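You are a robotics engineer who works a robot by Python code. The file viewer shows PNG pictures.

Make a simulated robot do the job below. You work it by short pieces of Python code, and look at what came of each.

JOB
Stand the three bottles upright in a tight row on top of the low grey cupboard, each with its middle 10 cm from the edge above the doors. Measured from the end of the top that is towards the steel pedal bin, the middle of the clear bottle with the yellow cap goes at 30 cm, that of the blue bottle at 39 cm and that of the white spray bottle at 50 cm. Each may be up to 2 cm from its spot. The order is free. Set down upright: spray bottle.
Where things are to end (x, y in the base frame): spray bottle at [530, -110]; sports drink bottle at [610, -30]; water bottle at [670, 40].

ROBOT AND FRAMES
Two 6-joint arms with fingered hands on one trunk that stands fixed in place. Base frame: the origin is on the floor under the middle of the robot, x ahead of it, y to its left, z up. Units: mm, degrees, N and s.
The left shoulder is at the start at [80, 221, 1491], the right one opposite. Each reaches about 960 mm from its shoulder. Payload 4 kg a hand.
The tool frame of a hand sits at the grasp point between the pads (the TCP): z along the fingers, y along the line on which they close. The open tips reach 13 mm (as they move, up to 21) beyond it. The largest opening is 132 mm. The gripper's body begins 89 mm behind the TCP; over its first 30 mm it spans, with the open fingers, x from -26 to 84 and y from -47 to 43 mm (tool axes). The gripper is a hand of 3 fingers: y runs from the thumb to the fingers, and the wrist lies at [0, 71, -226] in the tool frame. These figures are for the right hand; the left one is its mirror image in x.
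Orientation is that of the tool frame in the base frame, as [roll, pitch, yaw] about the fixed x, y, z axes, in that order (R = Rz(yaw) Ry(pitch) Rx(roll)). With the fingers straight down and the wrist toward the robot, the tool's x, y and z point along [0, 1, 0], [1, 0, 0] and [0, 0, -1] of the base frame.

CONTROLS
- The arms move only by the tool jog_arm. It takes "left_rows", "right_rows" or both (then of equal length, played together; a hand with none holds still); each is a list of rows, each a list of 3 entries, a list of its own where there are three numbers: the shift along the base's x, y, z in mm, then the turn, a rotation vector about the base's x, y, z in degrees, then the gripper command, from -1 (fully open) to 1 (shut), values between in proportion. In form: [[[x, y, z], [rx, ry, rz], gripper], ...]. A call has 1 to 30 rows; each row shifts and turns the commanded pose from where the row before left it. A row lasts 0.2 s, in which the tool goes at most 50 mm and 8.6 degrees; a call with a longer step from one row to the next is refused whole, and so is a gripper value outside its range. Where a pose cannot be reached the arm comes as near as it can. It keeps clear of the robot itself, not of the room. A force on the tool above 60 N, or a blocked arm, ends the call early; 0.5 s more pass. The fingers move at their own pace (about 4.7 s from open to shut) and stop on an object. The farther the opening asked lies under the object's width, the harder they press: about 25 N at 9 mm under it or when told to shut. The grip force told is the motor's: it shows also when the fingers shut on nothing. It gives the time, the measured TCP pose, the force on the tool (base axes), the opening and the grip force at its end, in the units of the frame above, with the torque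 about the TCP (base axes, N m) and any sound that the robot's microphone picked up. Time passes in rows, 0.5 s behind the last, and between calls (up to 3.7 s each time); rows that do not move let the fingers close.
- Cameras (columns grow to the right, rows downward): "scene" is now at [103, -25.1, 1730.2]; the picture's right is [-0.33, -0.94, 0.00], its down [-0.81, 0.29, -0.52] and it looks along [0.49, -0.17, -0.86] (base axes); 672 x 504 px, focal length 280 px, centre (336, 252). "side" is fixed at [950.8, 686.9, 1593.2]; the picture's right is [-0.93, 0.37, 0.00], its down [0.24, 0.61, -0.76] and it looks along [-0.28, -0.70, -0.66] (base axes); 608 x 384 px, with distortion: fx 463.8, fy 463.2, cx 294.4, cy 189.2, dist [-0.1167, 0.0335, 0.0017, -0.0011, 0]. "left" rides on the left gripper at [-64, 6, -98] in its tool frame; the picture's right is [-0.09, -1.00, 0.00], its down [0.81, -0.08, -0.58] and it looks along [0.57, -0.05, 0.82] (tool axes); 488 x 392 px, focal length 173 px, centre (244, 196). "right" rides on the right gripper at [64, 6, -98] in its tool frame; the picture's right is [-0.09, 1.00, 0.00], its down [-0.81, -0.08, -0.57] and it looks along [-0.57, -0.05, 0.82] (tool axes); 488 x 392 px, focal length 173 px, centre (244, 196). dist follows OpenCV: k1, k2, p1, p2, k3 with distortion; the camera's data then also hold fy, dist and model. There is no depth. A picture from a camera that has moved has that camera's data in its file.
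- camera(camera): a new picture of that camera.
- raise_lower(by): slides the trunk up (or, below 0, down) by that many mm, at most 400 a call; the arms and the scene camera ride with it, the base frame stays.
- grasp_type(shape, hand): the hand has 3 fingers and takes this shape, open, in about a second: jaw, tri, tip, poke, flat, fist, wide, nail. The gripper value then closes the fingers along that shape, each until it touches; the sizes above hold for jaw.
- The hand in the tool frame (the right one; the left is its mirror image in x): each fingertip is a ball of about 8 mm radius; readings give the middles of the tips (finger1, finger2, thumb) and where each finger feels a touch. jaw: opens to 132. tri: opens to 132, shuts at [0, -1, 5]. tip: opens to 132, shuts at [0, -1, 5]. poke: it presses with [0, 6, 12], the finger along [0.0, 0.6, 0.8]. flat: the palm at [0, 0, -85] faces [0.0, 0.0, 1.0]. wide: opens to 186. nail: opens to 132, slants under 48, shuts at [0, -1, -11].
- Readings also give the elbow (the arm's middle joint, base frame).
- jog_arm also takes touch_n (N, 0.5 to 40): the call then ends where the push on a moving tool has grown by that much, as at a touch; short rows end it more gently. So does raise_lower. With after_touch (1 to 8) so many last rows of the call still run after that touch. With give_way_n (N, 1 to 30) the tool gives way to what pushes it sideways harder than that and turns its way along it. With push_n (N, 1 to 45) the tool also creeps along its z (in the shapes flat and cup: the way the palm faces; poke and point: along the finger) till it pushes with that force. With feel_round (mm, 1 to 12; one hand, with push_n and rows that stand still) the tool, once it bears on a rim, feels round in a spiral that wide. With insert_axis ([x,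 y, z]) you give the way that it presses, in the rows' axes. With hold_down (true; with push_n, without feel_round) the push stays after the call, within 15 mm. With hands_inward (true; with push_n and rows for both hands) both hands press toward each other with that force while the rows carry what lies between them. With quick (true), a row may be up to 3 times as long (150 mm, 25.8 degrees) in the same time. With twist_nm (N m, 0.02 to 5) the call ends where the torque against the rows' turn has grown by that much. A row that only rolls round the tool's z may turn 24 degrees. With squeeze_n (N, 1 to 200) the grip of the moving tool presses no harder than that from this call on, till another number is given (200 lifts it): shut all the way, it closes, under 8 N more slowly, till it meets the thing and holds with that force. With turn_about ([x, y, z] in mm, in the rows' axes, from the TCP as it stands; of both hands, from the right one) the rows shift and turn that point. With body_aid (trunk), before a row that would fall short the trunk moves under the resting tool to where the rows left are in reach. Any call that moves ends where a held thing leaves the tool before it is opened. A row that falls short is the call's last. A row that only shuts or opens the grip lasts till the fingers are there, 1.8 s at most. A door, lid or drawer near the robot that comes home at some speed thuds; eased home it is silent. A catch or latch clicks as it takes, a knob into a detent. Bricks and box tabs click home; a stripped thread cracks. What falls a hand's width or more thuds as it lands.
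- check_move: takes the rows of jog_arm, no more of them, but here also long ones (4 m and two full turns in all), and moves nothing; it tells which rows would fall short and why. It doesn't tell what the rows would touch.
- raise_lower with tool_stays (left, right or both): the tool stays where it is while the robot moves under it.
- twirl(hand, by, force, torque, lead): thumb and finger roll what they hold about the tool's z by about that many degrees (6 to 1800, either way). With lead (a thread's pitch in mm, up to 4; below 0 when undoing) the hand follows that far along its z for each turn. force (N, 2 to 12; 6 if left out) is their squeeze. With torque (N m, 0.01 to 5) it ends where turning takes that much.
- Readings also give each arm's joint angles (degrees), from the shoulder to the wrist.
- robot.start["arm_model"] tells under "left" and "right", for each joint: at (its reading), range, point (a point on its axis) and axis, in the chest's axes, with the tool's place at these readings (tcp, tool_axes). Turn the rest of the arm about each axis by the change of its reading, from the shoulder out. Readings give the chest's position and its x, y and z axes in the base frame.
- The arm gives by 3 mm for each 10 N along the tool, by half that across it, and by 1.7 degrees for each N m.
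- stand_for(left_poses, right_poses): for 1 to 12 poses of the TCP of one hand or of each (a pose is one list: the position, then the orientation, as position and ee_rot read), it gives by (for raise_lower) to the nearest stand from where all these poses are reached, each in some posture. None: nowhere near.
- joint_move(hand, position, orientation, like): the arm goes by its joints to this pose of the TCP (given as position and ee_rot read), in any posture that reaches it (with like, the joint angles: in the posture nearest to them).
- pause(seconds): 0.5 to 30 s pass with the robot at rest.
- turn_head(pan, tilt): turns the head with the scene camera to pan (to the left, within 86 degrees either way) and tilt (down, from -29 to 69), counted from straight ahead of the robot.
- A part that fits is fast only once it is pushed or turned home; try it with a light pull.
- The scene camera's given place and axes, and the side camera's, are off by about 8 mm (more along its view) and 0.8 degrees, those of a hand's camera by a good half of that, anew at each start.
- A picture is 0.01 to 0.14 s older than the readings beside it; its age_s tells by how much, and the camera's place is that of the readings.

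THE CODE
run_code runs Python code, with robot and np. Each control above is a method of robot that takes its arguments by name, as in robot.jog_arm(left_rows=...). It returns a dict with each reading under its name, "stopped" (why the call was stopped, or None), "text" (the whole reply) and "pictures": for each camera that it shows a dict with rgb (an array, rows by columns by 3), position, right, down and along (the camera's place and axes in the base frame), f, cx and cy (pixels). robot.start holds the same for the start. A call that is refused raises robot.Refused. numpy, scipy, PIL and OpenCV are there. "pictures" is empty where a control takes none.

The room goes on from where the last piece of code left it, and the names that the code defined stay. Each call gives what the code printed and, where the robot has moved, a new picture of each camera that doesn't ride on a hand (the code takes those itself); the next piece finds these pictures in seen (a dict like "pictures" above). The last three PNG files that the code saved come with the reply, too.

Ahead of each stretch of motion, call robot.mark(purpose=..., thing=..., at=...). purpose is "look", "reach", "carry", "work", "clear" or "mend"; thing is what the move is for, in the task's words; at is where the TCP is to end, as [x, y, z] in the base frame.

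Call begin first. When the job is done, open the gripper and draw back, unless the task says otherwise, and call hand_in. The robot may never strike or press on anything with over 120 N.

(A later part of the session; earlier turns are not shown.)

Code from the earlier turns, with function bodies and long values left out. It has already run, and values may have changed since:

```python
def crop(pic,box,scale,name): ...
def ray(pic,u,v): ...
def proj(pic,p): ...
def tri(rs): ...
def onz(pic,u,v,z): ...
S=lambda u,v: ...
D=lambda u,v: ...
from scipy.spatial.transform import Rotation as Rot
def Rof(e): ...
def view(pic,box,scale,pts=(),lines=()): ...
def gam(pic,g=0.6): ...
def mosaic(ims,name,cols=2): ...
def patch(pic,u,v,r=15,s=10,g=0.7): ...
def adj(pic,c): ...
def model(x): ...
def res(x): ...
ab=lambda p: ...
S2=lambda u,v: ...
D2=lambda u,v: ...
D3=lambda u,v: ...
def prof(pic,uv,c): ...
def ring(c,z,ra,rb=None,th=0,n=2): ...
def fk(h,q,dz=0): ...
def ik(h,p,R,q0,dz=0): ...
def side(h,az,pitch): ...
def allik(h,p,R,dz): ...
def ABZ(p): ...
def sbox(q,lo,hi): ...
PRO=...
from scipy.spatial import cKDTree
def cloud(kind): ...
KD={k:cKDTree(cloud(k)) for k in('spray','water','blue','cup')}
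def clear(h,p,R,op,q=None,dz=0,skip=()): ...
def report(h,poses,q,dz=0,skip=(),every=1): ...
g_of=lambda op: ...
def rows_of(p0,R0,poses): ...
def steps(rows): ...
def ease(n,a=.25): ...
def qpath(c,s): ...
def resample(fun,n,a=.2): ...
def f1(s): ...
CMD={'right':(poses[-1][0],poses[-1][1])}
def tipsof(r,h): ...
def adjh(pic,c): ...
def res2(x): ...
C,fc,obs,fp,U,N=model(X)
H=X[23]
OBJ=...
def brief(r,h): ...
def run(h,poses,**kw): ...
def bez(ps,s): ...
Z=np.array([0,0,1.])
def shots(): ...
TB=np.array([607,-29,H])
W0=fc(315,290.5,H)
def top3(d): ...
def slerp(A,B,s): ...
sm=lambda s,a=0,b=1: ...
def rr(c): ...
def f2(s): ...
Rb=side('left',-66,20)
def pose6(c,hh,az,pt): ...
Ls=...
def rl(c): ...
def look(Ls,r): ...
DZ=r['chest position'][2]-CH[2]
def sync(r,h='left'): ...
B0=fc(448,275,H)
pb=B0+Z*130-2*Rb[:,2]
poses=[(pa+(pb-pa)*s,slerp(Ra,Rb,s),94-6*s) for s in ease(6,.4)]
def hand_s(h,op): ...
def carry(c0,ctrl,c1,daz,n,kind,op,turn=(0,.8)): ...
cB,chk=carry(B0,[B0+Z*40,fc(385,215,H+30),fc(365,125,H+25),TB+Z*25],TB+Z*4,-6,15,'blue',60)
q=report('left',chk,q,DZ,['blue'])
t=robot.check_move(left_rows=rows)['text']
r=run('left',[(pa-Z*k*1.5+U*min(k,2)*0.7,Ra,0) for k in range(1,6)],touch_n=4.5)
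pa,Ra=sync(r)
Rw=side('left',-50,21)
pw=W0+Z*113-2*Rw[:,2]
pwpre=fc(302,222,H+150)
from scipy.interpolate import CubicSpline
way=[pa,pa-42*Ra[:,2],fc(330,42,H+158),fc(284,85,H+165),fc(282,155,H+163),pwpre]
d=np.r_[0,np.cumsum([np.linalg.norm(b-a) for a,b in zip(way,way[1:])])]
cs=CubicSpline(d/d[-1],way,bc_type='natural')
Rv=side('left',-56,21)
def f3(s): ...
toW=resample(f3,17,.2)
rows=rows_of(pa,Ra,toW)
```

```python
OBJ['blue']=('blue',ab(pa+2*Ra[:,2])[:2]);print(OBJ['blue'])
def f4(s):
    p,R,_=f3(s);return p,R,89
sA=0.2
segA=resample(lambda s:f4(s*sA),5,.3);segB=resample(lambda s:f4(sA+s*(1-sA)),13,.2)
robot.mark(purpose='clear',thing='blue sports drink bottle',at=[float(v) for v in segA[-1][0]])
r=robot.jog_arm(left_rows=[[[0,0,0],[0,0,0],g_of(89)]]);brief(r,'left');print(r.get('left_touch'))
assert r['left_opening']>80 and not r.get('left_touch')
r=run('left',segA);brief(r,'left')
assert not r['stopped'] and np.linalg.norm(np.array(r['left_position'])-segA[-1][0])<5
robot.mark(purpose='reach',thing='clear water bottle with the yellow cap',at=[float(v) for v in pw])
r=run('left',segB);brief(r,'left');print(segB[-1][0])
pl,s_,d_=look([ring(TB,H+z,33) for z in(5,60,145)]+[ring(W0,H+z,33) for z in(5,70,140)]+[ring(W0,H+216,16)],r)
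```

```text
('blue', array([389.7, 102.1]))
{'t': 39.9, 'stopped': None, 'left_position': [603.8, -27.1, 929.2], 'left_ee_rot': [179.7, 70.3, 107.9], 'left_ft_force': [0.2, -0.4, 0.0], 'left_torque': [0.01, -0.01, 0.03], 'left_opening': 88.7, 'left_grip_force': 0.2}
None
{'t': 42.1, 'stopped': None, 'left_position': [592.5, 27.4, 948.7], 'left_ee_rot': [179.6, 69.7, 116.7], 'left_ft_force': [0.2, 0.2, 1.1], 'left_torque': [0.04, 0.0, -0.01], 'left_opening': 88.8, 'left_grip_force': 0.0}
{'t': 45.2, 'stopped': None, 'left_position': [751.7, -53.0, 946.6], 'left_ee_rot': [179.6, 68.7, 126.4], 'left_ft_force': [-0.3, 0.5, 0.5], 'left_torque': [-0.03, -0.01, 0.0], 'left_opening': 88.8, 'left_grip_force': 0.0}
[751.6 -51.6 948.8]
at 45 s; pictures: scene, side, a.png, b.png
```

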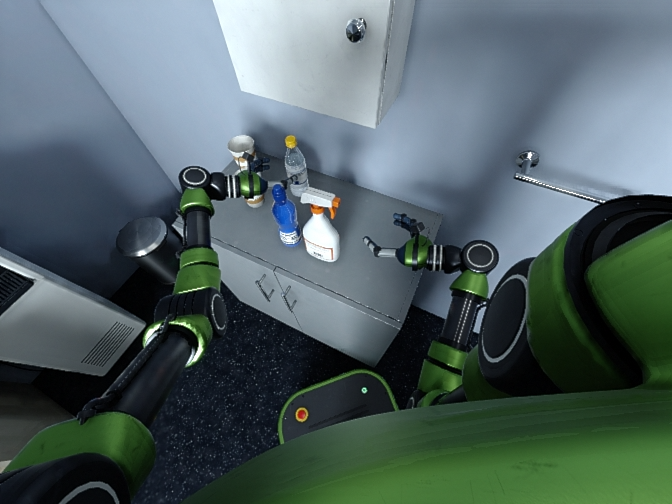

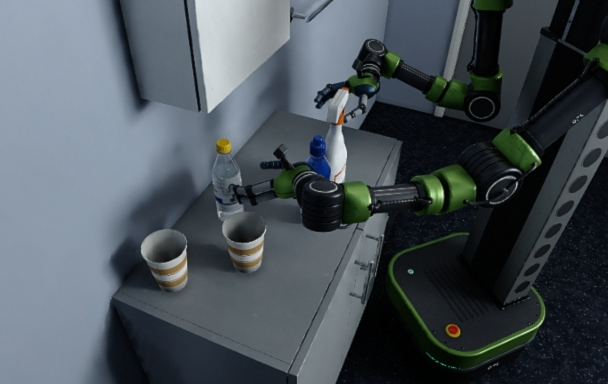

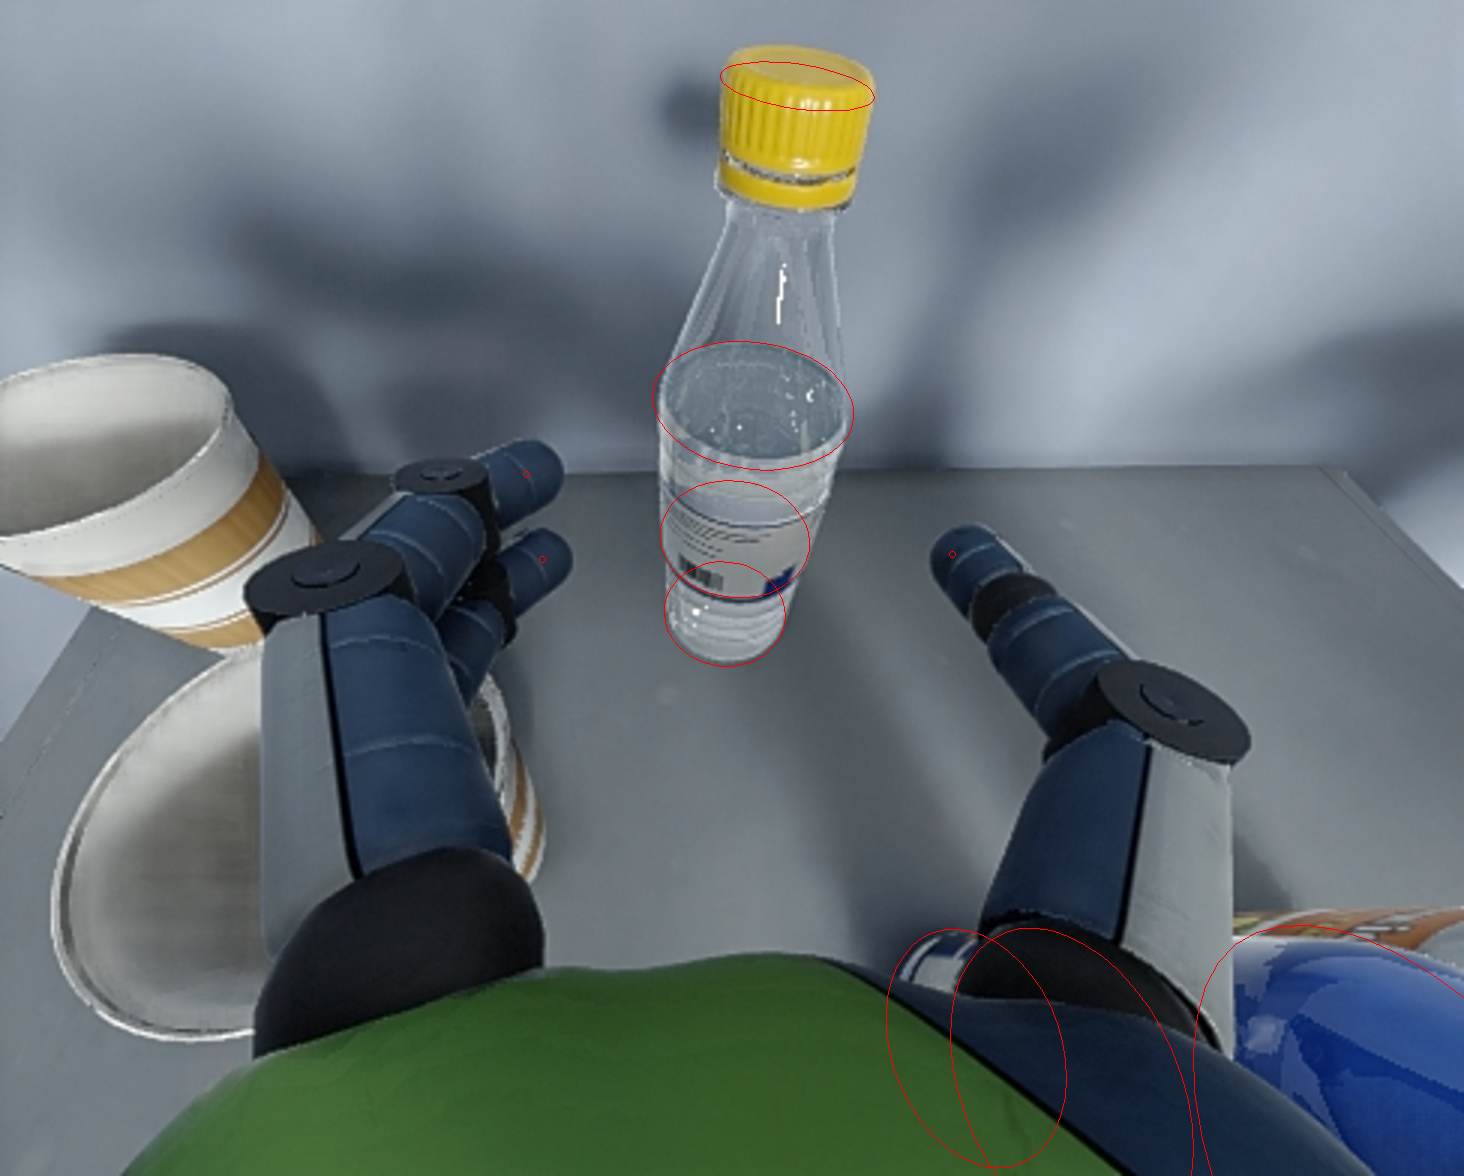

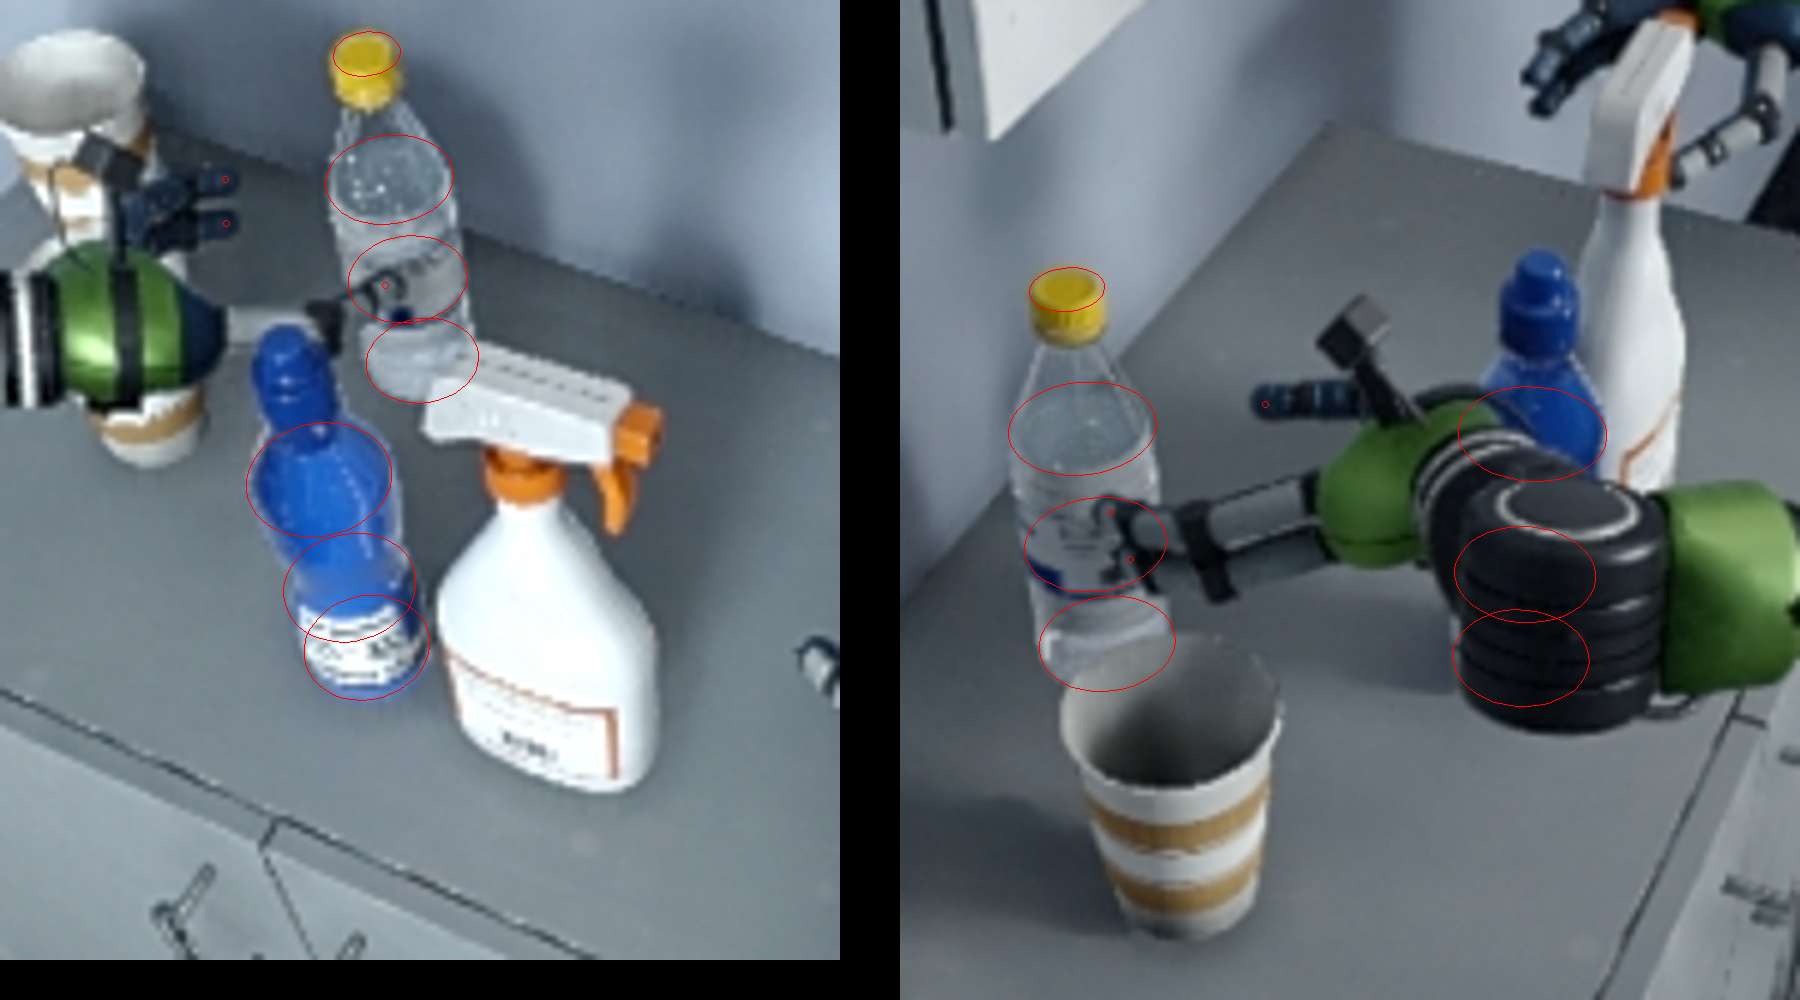

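```python
pa,Ra=sync(r);pw=W0+Z*114-2.5*Rw[:,2]
poses=[(bez([pa,fc(312,262,H+138),pw],s),slerp(Ra,Rw,s),89) for s in ease(7,.4)]
q=report('left',poses,q,DZ)
t=robot.check_move(left_rows=rows_of(pa,Ra,poses))['text'];print(t)
assert t.startswith('every') and min(min(clear('left',*p,skip=['water']).values()) for p in poses)>15
r=run('left',poses);brief(r,'left');print(pw)
if not r['stopped'] and np.linalg.norm(r['left_ft_force'])<2.5 and np.linalg.norm(np.array(r['left_position'])-pw)<4:
    r=robot.jog_arm(left_rows=[[[0,0,0],[0,0,0],1]],squeeze_n=18);brief(r,'left');print(r['left_fingertips'],r.get('left_touch'),r['chest position'])
pl,s_,d_=look([ring(W0,H+z,33) for z in(5,70,140)]+[ring(W0,H+216,16)],r)
```

```text
0 [304. 226. 147.] [ -6.  39.  57.  74. -90.  19.] err 0.0 {'cup1': 21, 'blue': 32, 'water': 38}
1 [306. 236. 144.] [ -7.  40.  54.  74. -89.  18.] err 0.0 {'cup1': 21, 'blue': 30, 'water': 31}
2 [309. 251. 138.] [ -8.  42.  50.  74. -86.  16.] err 0.0 {'cup1': 20, 'water': 22, 'blue': 30}
3 [312. 266. 131.] [ -9.  44.  44.  74. -84.  14.] err 0.0 {'water': 14, 'cup1': 19, 'blue': 33}
4 [314. 279. 122.] [-10.  47.  38.  75. -81.  11.] err 0.0 {'water': 12, 'cup1': 21, 'blue': 34}
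5 [315. 286. 117.] [-11.  49.  33.  75. -79.   8.] err 0.0 {'water': 12, 'cup1': 23, 'blue': 34}
6 [315. 288. 115.] [-11.  49.  31.  75. -79.   7.] err 0.0 {'water': 12, 'cup1': 23, 'blue': 34}
every row is in reach
left fingertips at the last pose, as now bent (base frame): [[835.0, -79.0, 925.0], [830.0, -73.0, 902.0], [752.0, -143.0, 914.0]]
{'t': 47.8, 'stopped': None, 'left_position': [790.2, -105.3, 915.9], 'left_ee_rot': [-179.5, 69.1, 130.4], 'left_ft_force': [-0.6, -0.1, -0.1], 'left_torque': [-0.02, -0.03, 0.0], 'left_opening': 88.8, 'left_grip_force': 0.2}
[ 789.5 -107.3  913.7]
{'t': 49.8, 'stopped': None, 'left_position': [790.0, -105.5, 915.7], 'left_ee_rot': [-179.4, 69.1, 130.5], 'left_ft_force': [-0.2, -1.2, -0.4], 'left_torque': [0.01, 0.0, 0.03], 'left_opening': 56.1, 'left_grip_force': 17.7}
[[-11.9, 36.8, 5.4], [12.5, 37.0, 5.3], [-0.7, -36.4, 2.7]] [[-10.9, 30.8, 4.6], [11.0, 32.3, 6.2], [-0.6, -29.5, 3.0]] [2.8, -0.7, 1304.0]
at 50 s; pictures: scene, side, a.png, b.png
```

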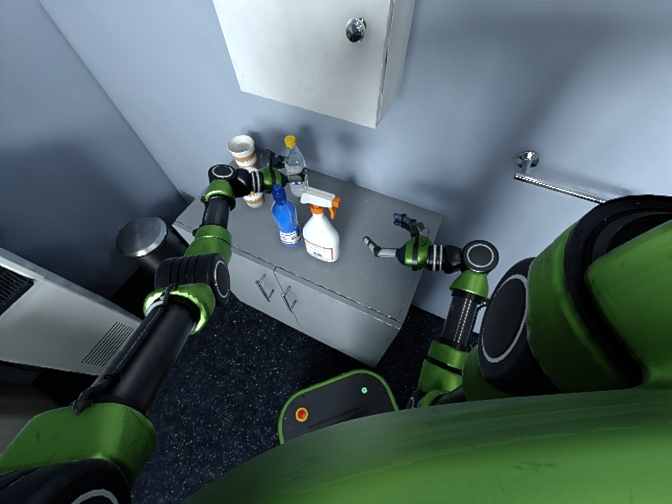

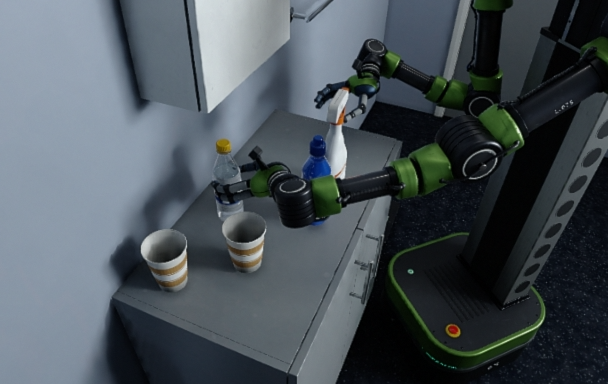

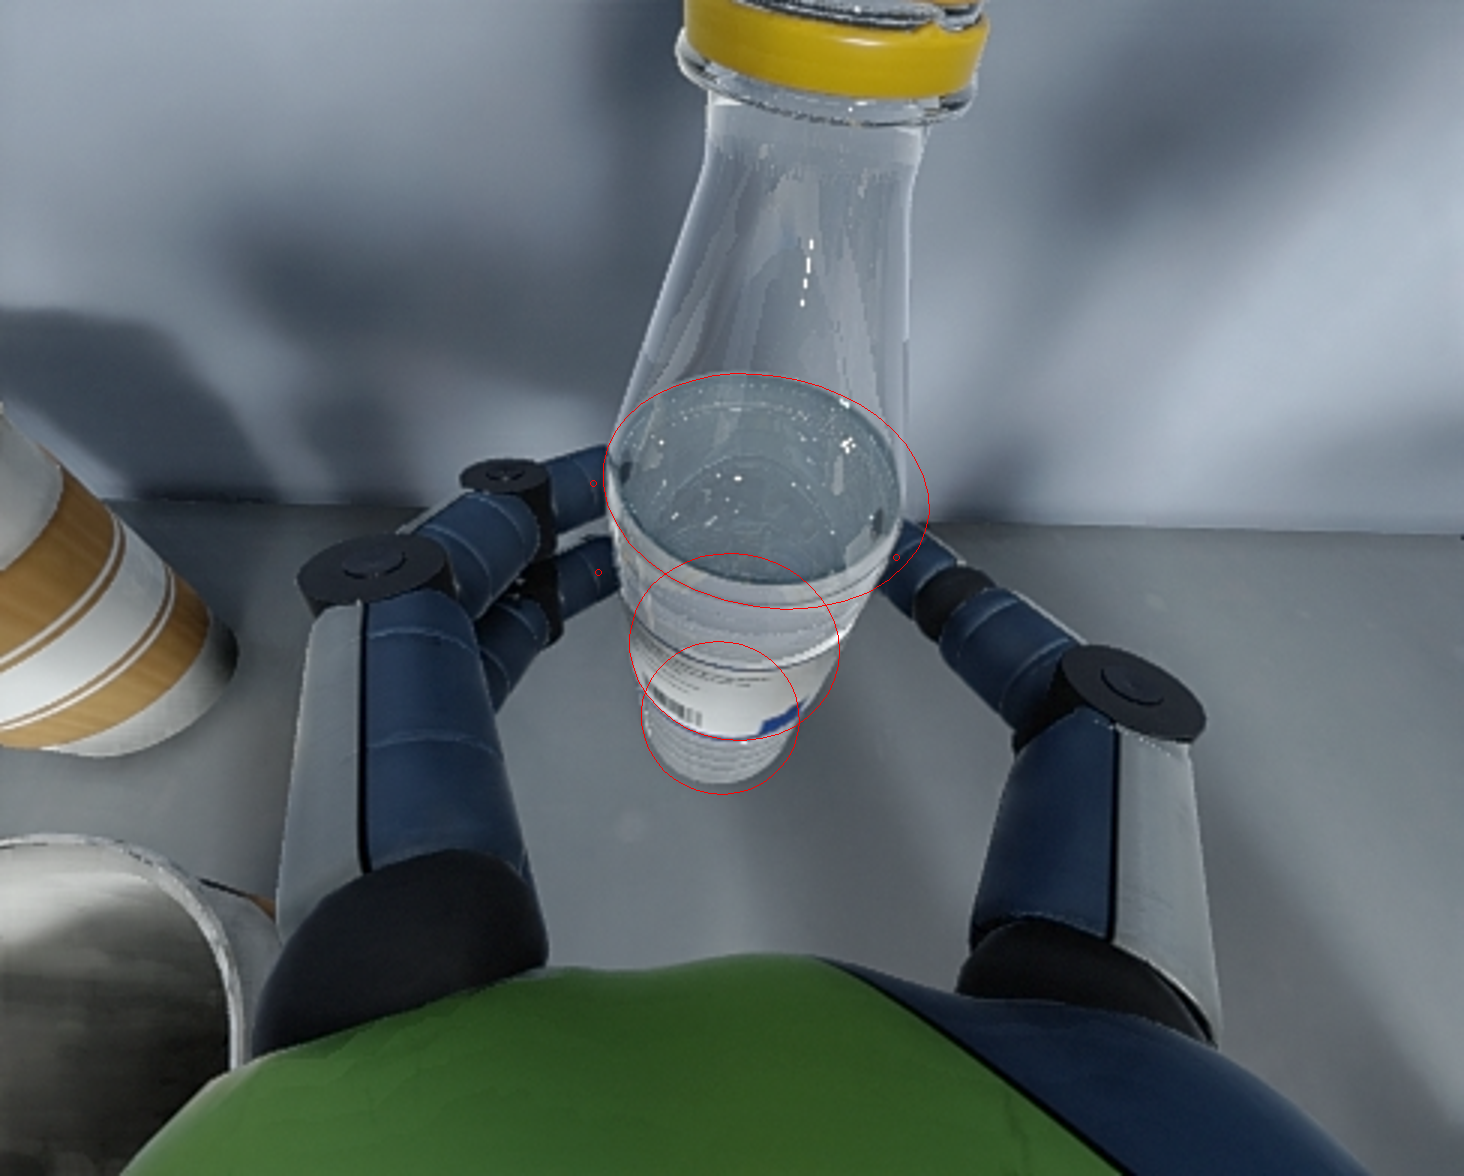

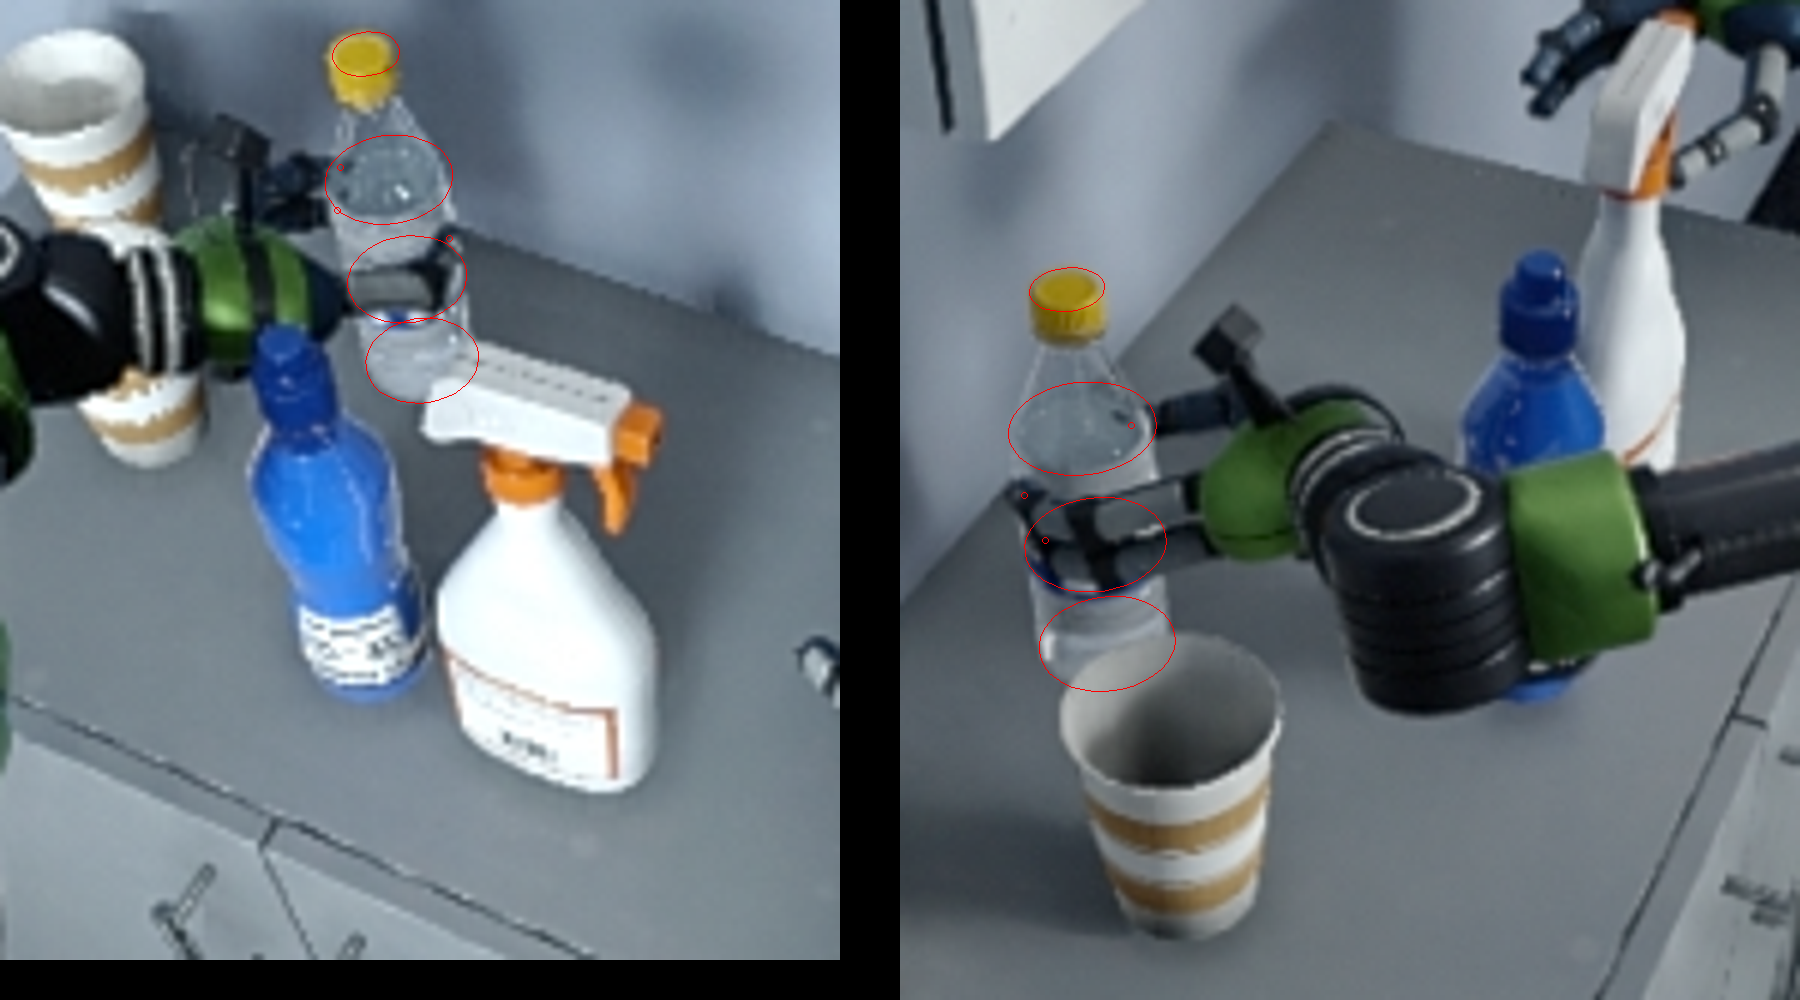

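```python
pa,Ra=sync(r);c0=pa+4*Ra[:,2];c0[2]=H;print(ab(c0));TW=np.array([671.5,38.5,H]);print(ab(TW))
cW,chk=carry(c0,[c0+Z*75,fc(312,240,H+62),fc(295,170,H+62),fc(283,110,H+55),TW-3*U+Z*40],TW+Z*4,-16.5,17,'water',57,turn=(.05,.6))
report('left',chk,q,DZ,['water']);rows=rows_of(pa,Ra,cW);print(steps(rows))
print(robot.check_move(left_rows=rows)['text'])
print([top3(clear('left',cW[-1][0]-4*Z,cW[-1][1],op,skip=['water'])) for op in(72,78,84)])
```

```text
[313.6 291.  798.8]
[294.4 101.7 798.8]
bottle clearance [77, 78, 76, 72, 65, 51, 39, 30, 23, 20, 24, 33, 33, 32, 30, 30, 29]
0 [313. 287. 119.] [-11.  49.  32.  75. -79.   8.] err 0.0 {'cup1': 27, 'blue': 36, 'wall': 95}
1 [313. 287. 125.] [-11.  48.  35.  75. -80.  10.] err 0.0 {'cup1': 31, 'blue': 38, 'wall': 95}
2 [313. 286. 136.] [-11.  47.  39.  75. -81.  12.] err 0.0 {'cup1': 37, 'blue': 41, 'wall': 97}
3 [313. 281. 150.] [-10.  46.  44.  74. -82.  16.] err 0.0 {'blue': 44, 'cup1': 45, 'cab': 89}
4 [311. 268. 164.] [ -9.  44.  49.  74. -86.  18.] err 0.0 {'blue': 46, 'cup1': 51, 'cab': 82}
5 [309. 249. 172.] [ -8.  44.  52.  74. -91.  19.] err 0.0 {'blue': 43, 'cup1': 54, 'cab': 85}
6 [305. 228. 176.] [ -6.  43.  54.  75. -96.  19.] err 0.0 {'blue': 45, 'cup1': 53, 'cab': 97}
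7 [302. 207. 176.] [  -4.   42.   55.   75. -101.   18.] err 0.0 {'blue': 45, 'cup1': 50, 'cab': 112}
8 [298. 185. 176.] [  -2.   42.   56.   76. -105.   18.] err 0.0 {'blue': 36, 'cup1': 45, 'spray': 126}
9 [295. 164. 173.] [  -1.   40.   58.   76. -109.   17.] err 0.0 {'blue': 34, 'cup1': 41, 'spray': 130}
10 [292. 143. 169.] [   1.   38.   61.   77. -111.   18.] err 0.0 {'blue': 32, 'cup1': 39, 'spray': 126}
11 [290. 123. 163.] [   3.   36.   64.   77. -113.   18.] err 0.0 {'blue': 26, 'cup1': 38, 'spray': 123}
12 [289. 107. 152.] [   4.   34.   66.   77. -114.   18.] err 0.0 {'blue': 24, 'cup1': 39, 'spray': 121}
13 [291. 100. 140.] [   4.   32.   66.   76. -114.   16.] err 0.0 {'blue': 23, 'cup1': 39, 'spray': 117}
14 [292.  99. 129.] [   4.   32.   65.   76. -114.   15.] err 0.0 {'blue': 22, 'cup1': 40, 'top': 108}
15 [293.  98. 123.] [   4.   32.   64.   75. -114.   14.] err 0.0 {'blue': 22, 'cup1': 40, 'top': 101}
16 [293.  98. 121.] [   4.   32.   64.   75. -113.   13.] err 0.0 {'blue': 22, 'cup1': 40, 'top': 99}
(np.float64(21.52120249947553), np.float64(3.26099948325272))
every row is in reach
left fingertips at the last pose, as now bent (base frame): [[707.0, 48.0, 928.0], [704.0, 56.0, 906.0], [638.0, 25.0, 918.0]]
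[{'blue': 16, 'cup1': 32, 'top': 95}, {'blue': 14, 'cup1': 30, 'top': 95}, {'blue': 11, 'cup1': 27, 'top': 95}]
at 50 s; pictures: scene, side
```

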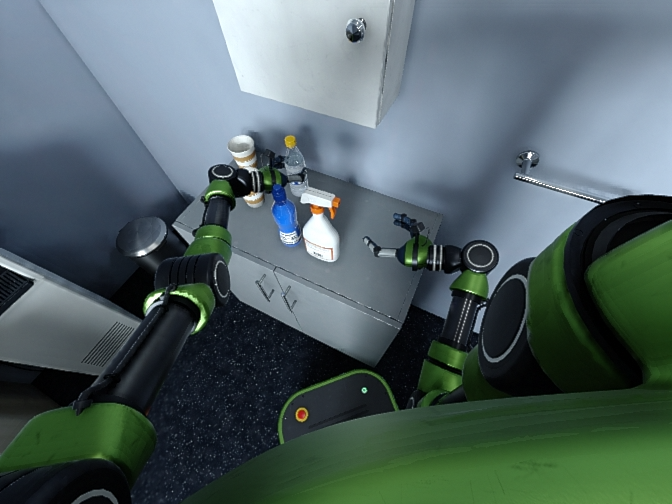

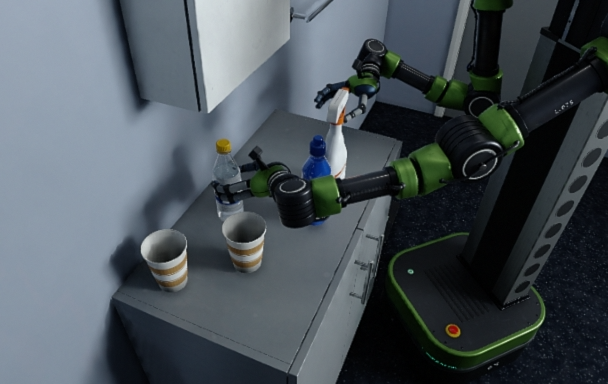

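```python
TW=np.array([671,38,H])
cW,chk=carry(c0,[c0+Z*65,fc(313,240,H+55),fc(303,170,H+55),fc(286,110,H+48),TW-3*U+Z*35],TW+Z*4,-14.5,16,'water',57,turn=(.05,.6))
q=report('left',chk,q,DZ,['water'],every=3);rows=rows_of(pa,Ra,cW)
t=robot.check_move(left_rows=rows)['text'];m=min(min(clear('left',*p,skip=['water']).values()) for p in chk);print(t,m)
assert t.startswith('every') and m>15
robot.mark(purpose='carry',thing='clear water bottle with the yellow cap',at=[float(v) for v in cW[-1][0]-4*Z])
r=run('left',cW);brief(r,'left');print(cW[-1][0],r['left_joint angles'],r.get('left_touch'))
TB2=fc(*OBJ['blue'][1],H)
pl,s_,d_=look([ring(TW,H+4+z,32) for z in(5,70,140)]+[ring(TW,H+4+216,16)]+[ring(TB2,H+z,33) for z in(5,60,145)],r)
```

```text
bottle clearance [77, 78, 75, 70, 60, 48, 37, 28, 24, 26, 32, 32, 31, 30, 29, 29]
0 [313. 287. 119.] [-11.  49.  32.  75. -79.   8.] err 0.0 {'cup1': 27, 'blue': 36, 'wall': 95}
3 [313. 277. 151.] [-10.  45.  45.  74. -83.  16.] err 0.0 {'blue': 44, 'cup1': 44, 'cab': 89}
6 [306. 217. 169.] [ -5.  41.  56.  75. -97.  19.] err 0.0 {'blue': 44, 'cup1': 46, 'cab': 109}
9 [297. 152. 165.] [   0.   37.   62.   76. -108.   19.] err 0.0 {'blue': 27, 'cup1': 35, 'spray': 122}
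12 [292. 102. 141.] [   4.   31.   68.   77. -112.   18.] err 0.0 {'blue': 21, 'cup1': 40, 'spray': 116}
15 [294.  98. 121.] [   4.   30.   67.   76. -112.   15.] err 0.0 {'blue': 21, 'cup1': 40, 'top': 99}
every row is in reach
left fingertips at the last pose, as now bent (base frame): [[706.0, 49.0, 928.0], [703.0, 57.0, 906.0], [638.0, 23.0, 918.0]] 20.484923118717315
{'t': 54.1, 'stopped': None, 'left_position': [668.8, 42.9, 919.7], 'left_ee_rot': [-179.9, 69.2, 115.7], 'left_ft_force': [0.9, -0.2, -5.0], 'left_torque': [-0.02, 0.02, -0.02], 'left_opening': 56.0, 'left_grip_force': 17.7}
[669.4  41.4 919.7] [4.3, 29.2, 0.0, 68.0, 75.7, -111.6, 15.2] [[-11.0, 31.0, 3.8], [11.1, 32.5, 6.0], [0.5, -29.3, 3.6]]
at 54 s; pictures: scene, side, a.png, b.png
```

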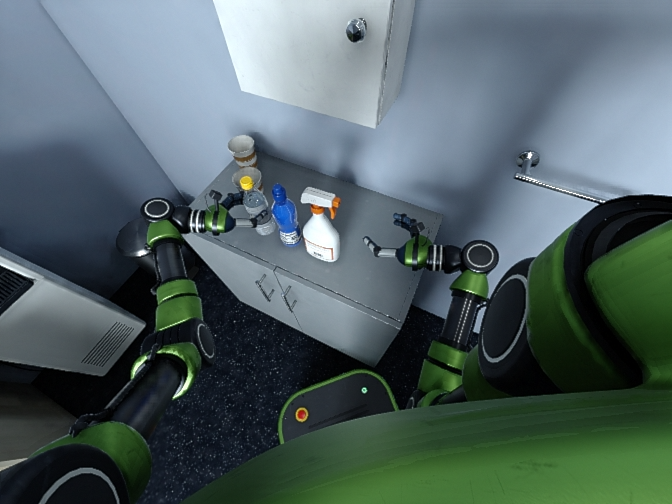

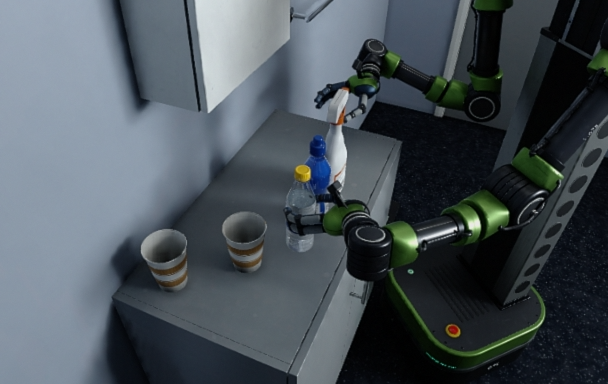

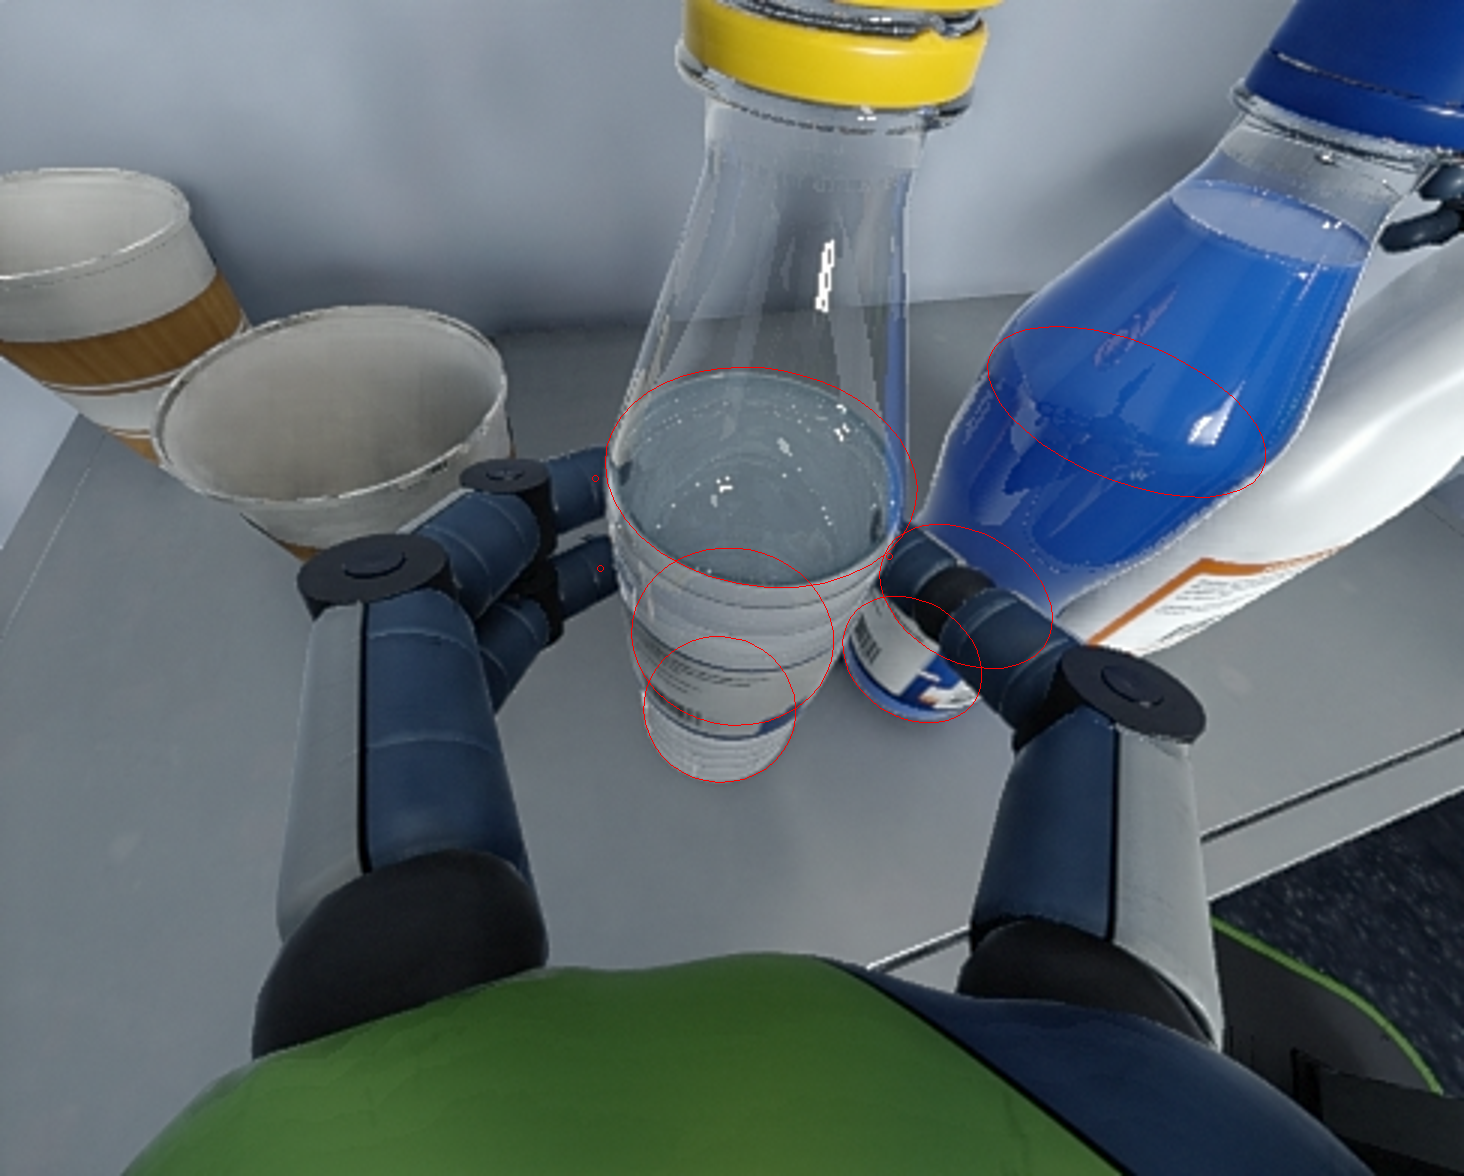

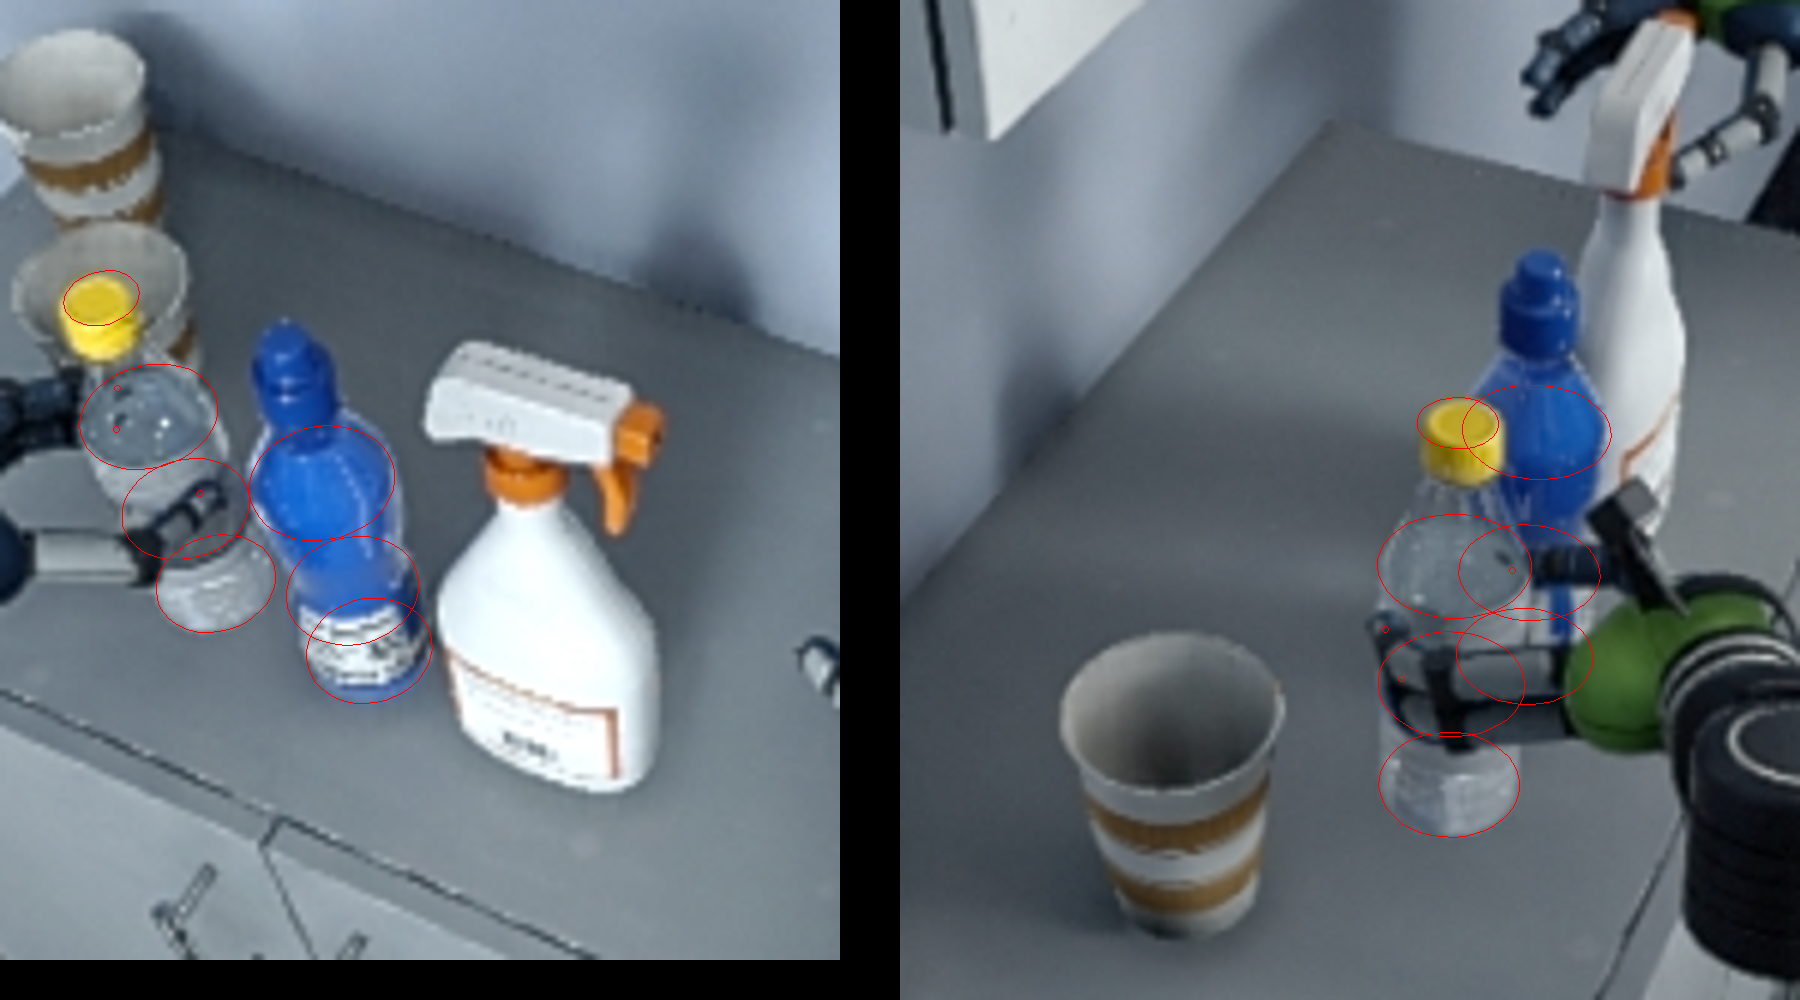

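```python
pa,Ra=CMD['left']
r=run('left',[(pa-Z*k*1.5+np.array([-.3,-.9,0])*min(k,2),Ra,0) for k in range(1,7)],touch_n=4.5);brief(r,'left')
pa,Ra=sync(r);OBJ['water']=('water',ab(pa+4*Ra[:,2])[:2]);print(OBJ['water'])
PRO['water']=([0,140,195,218],[31.5,31.5,16,16]);KD['water']=cKDTree(cloud('water'))
pe=fc(272,-10,H+160);Re=side('left',-44,21)
outL=[(bez([pa,pa-60*Ra[:,2],pe],s),slerp(Ra,Re,s),82) for s in ease(8,.35)]
report('left',outL,q,DZ);rows=rows_of(pa,Ra,outL);print(steps(rows));print(robot.check_move(left_rows=rows)['text'])
```

```text
{'t': 55.8, 'stopped': "stopped in row 6 (left hand): the force on the tool changed by as much as was asked; the commanded pose now lies on the row's line, as far along as the tool got", 'left_position': [669.1, 39.2, 915.3], 'left_ee_rot': [-179.9, 69.2, 115.7], 'left_ft_force': [-0.5, -0.6, -1.4], 'left_torque': [-0.02, 0.02, 0.0], 'left_opening': 56.0, 'left_grip_force': 17.9}
('water', array([296.8, 103. ]))
0 [294.  96. 118.] [   4.   29.   68.   76. -111.   15.] err 0.0 {'water': 10, 'blue': 10, 'cup1': 31}
1 [291.  85. 122.] [   5.   27.   72.   76. -110.   18.] err 0.0 {'water': 11, 'blue': 17, 'cup1': 40}
2 [285.  67. 130.] [   7.   23.   79.   77. -110.   21.] err 0.0 {'water': 18, 'blue': 29, 'cup1': 58}
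3 [280.  46. 138.] [   9.   20.   86.   78. -108.   25.] err 0.0 {'water': 29, 'blue': 44, 'cup1': 80}
4 [276.  25. 146.] [  11.   16.   92.   79. -107.   29.] err 0.0 {'water': 44, 'blue': 60, 'cup1': 104}
5 [274.   5. 154.] [  13.   13.   97.   79. -106.   31.] err 0.0 {'water': 60, 'blue': 74, 'cup1': 127}
6 [272.  -6. 158.] [  14.   12.  101.   79. -106.   33.] err 0.0 {'water': 70, 'blue': 83, 'top': 137}
7 [272. -10. 160.] [  14.   11.  102.   79. -105.   34.] err 0.0 {'water': 73, 'blue': 86, 'top': 139}
(np.float64(23.08907936809889), np.float64(3.9112589699683595))
every row is in reach
left fingertips at the last pose, as now bent (base frame): [[639.0, 154.0, 968.0], [633.0, 160.0, 945.0], [585.0, 106.0, 957.0]]
at 56 s; pictures: scene, side
```

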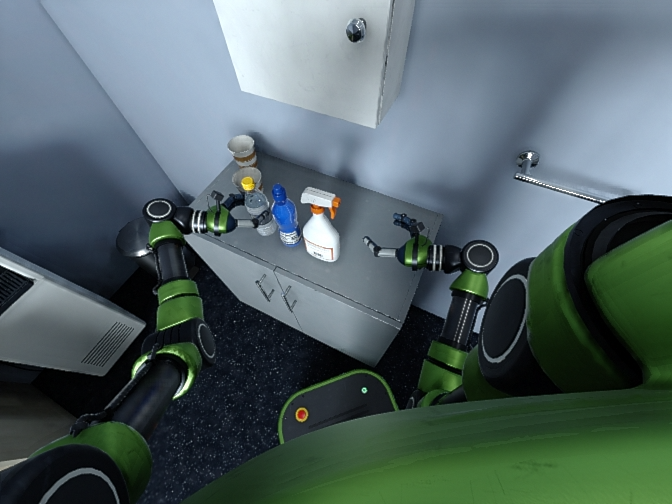

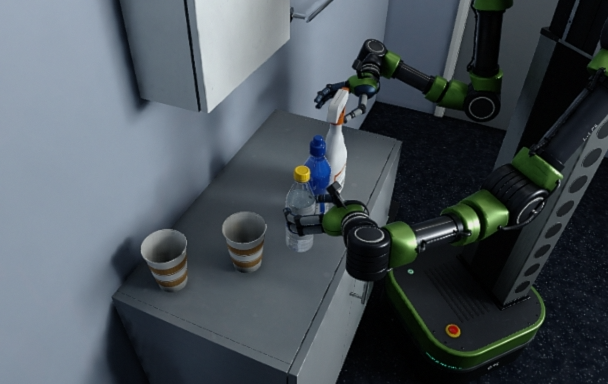

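```python
robot.mark(purpose='clear',thing='clear water bottle with the yellow cap',at=[float(v) for v in pe])
r=robot.jog_arm(left_rows=[[[0,0,0],[0,0,0],g_of(82)]]);brief(r,'left');print(r.get('left_touch'))
assert r['left_opening']>74 and not r.get('left_touch')
r=run('left',outL);brief(r,'left')
G={'water':np.array([670,40,H]),'blue':np.array([610,-30,H]),'spray':np.array([530,-110,H])}
pl,s_,d_=look([ring(G['water'],H+5,32),ring(G['water'],H+216,16),ring(G['blue'],H+5,33),ring(G['blue'],H+234,9),ring(G['spray'],H+5,54,28,45,2.2),ring(G['spray'],H+212,16),ring(fp['cup1'],fp['cup1'][2],45),ring(fp['cup2'],fp['cup2'][2],45)],r)
```

```text
{'t': 57.0, 'stopped': None, 'left_position': [669.1, 39.6, 915.5], 'left_ee_rot': [179.7, 69.2, 115.4], 'left_ft_force': [0.3, 0.7, 0.0], 'left_torque': [0.03, -0.02, 0.03], 'left_opening': 80.5, 'left_grip_force': 0.1}
None
{'t': 59.1, 'stopped': None, 'left_position': [608.9, 132.2, 958.8], 'left_ee_rot': [180.0, 68.9, 135.9], 'left_ft_force': [0.6, 0.3, 0.1], 'left_torque': [0.0, -0.01, 0.0], 'left_opening': 81.0, 'left_grip_force': 0.0}
at 59 s; pictures: scene, side, a.png, b.png
```

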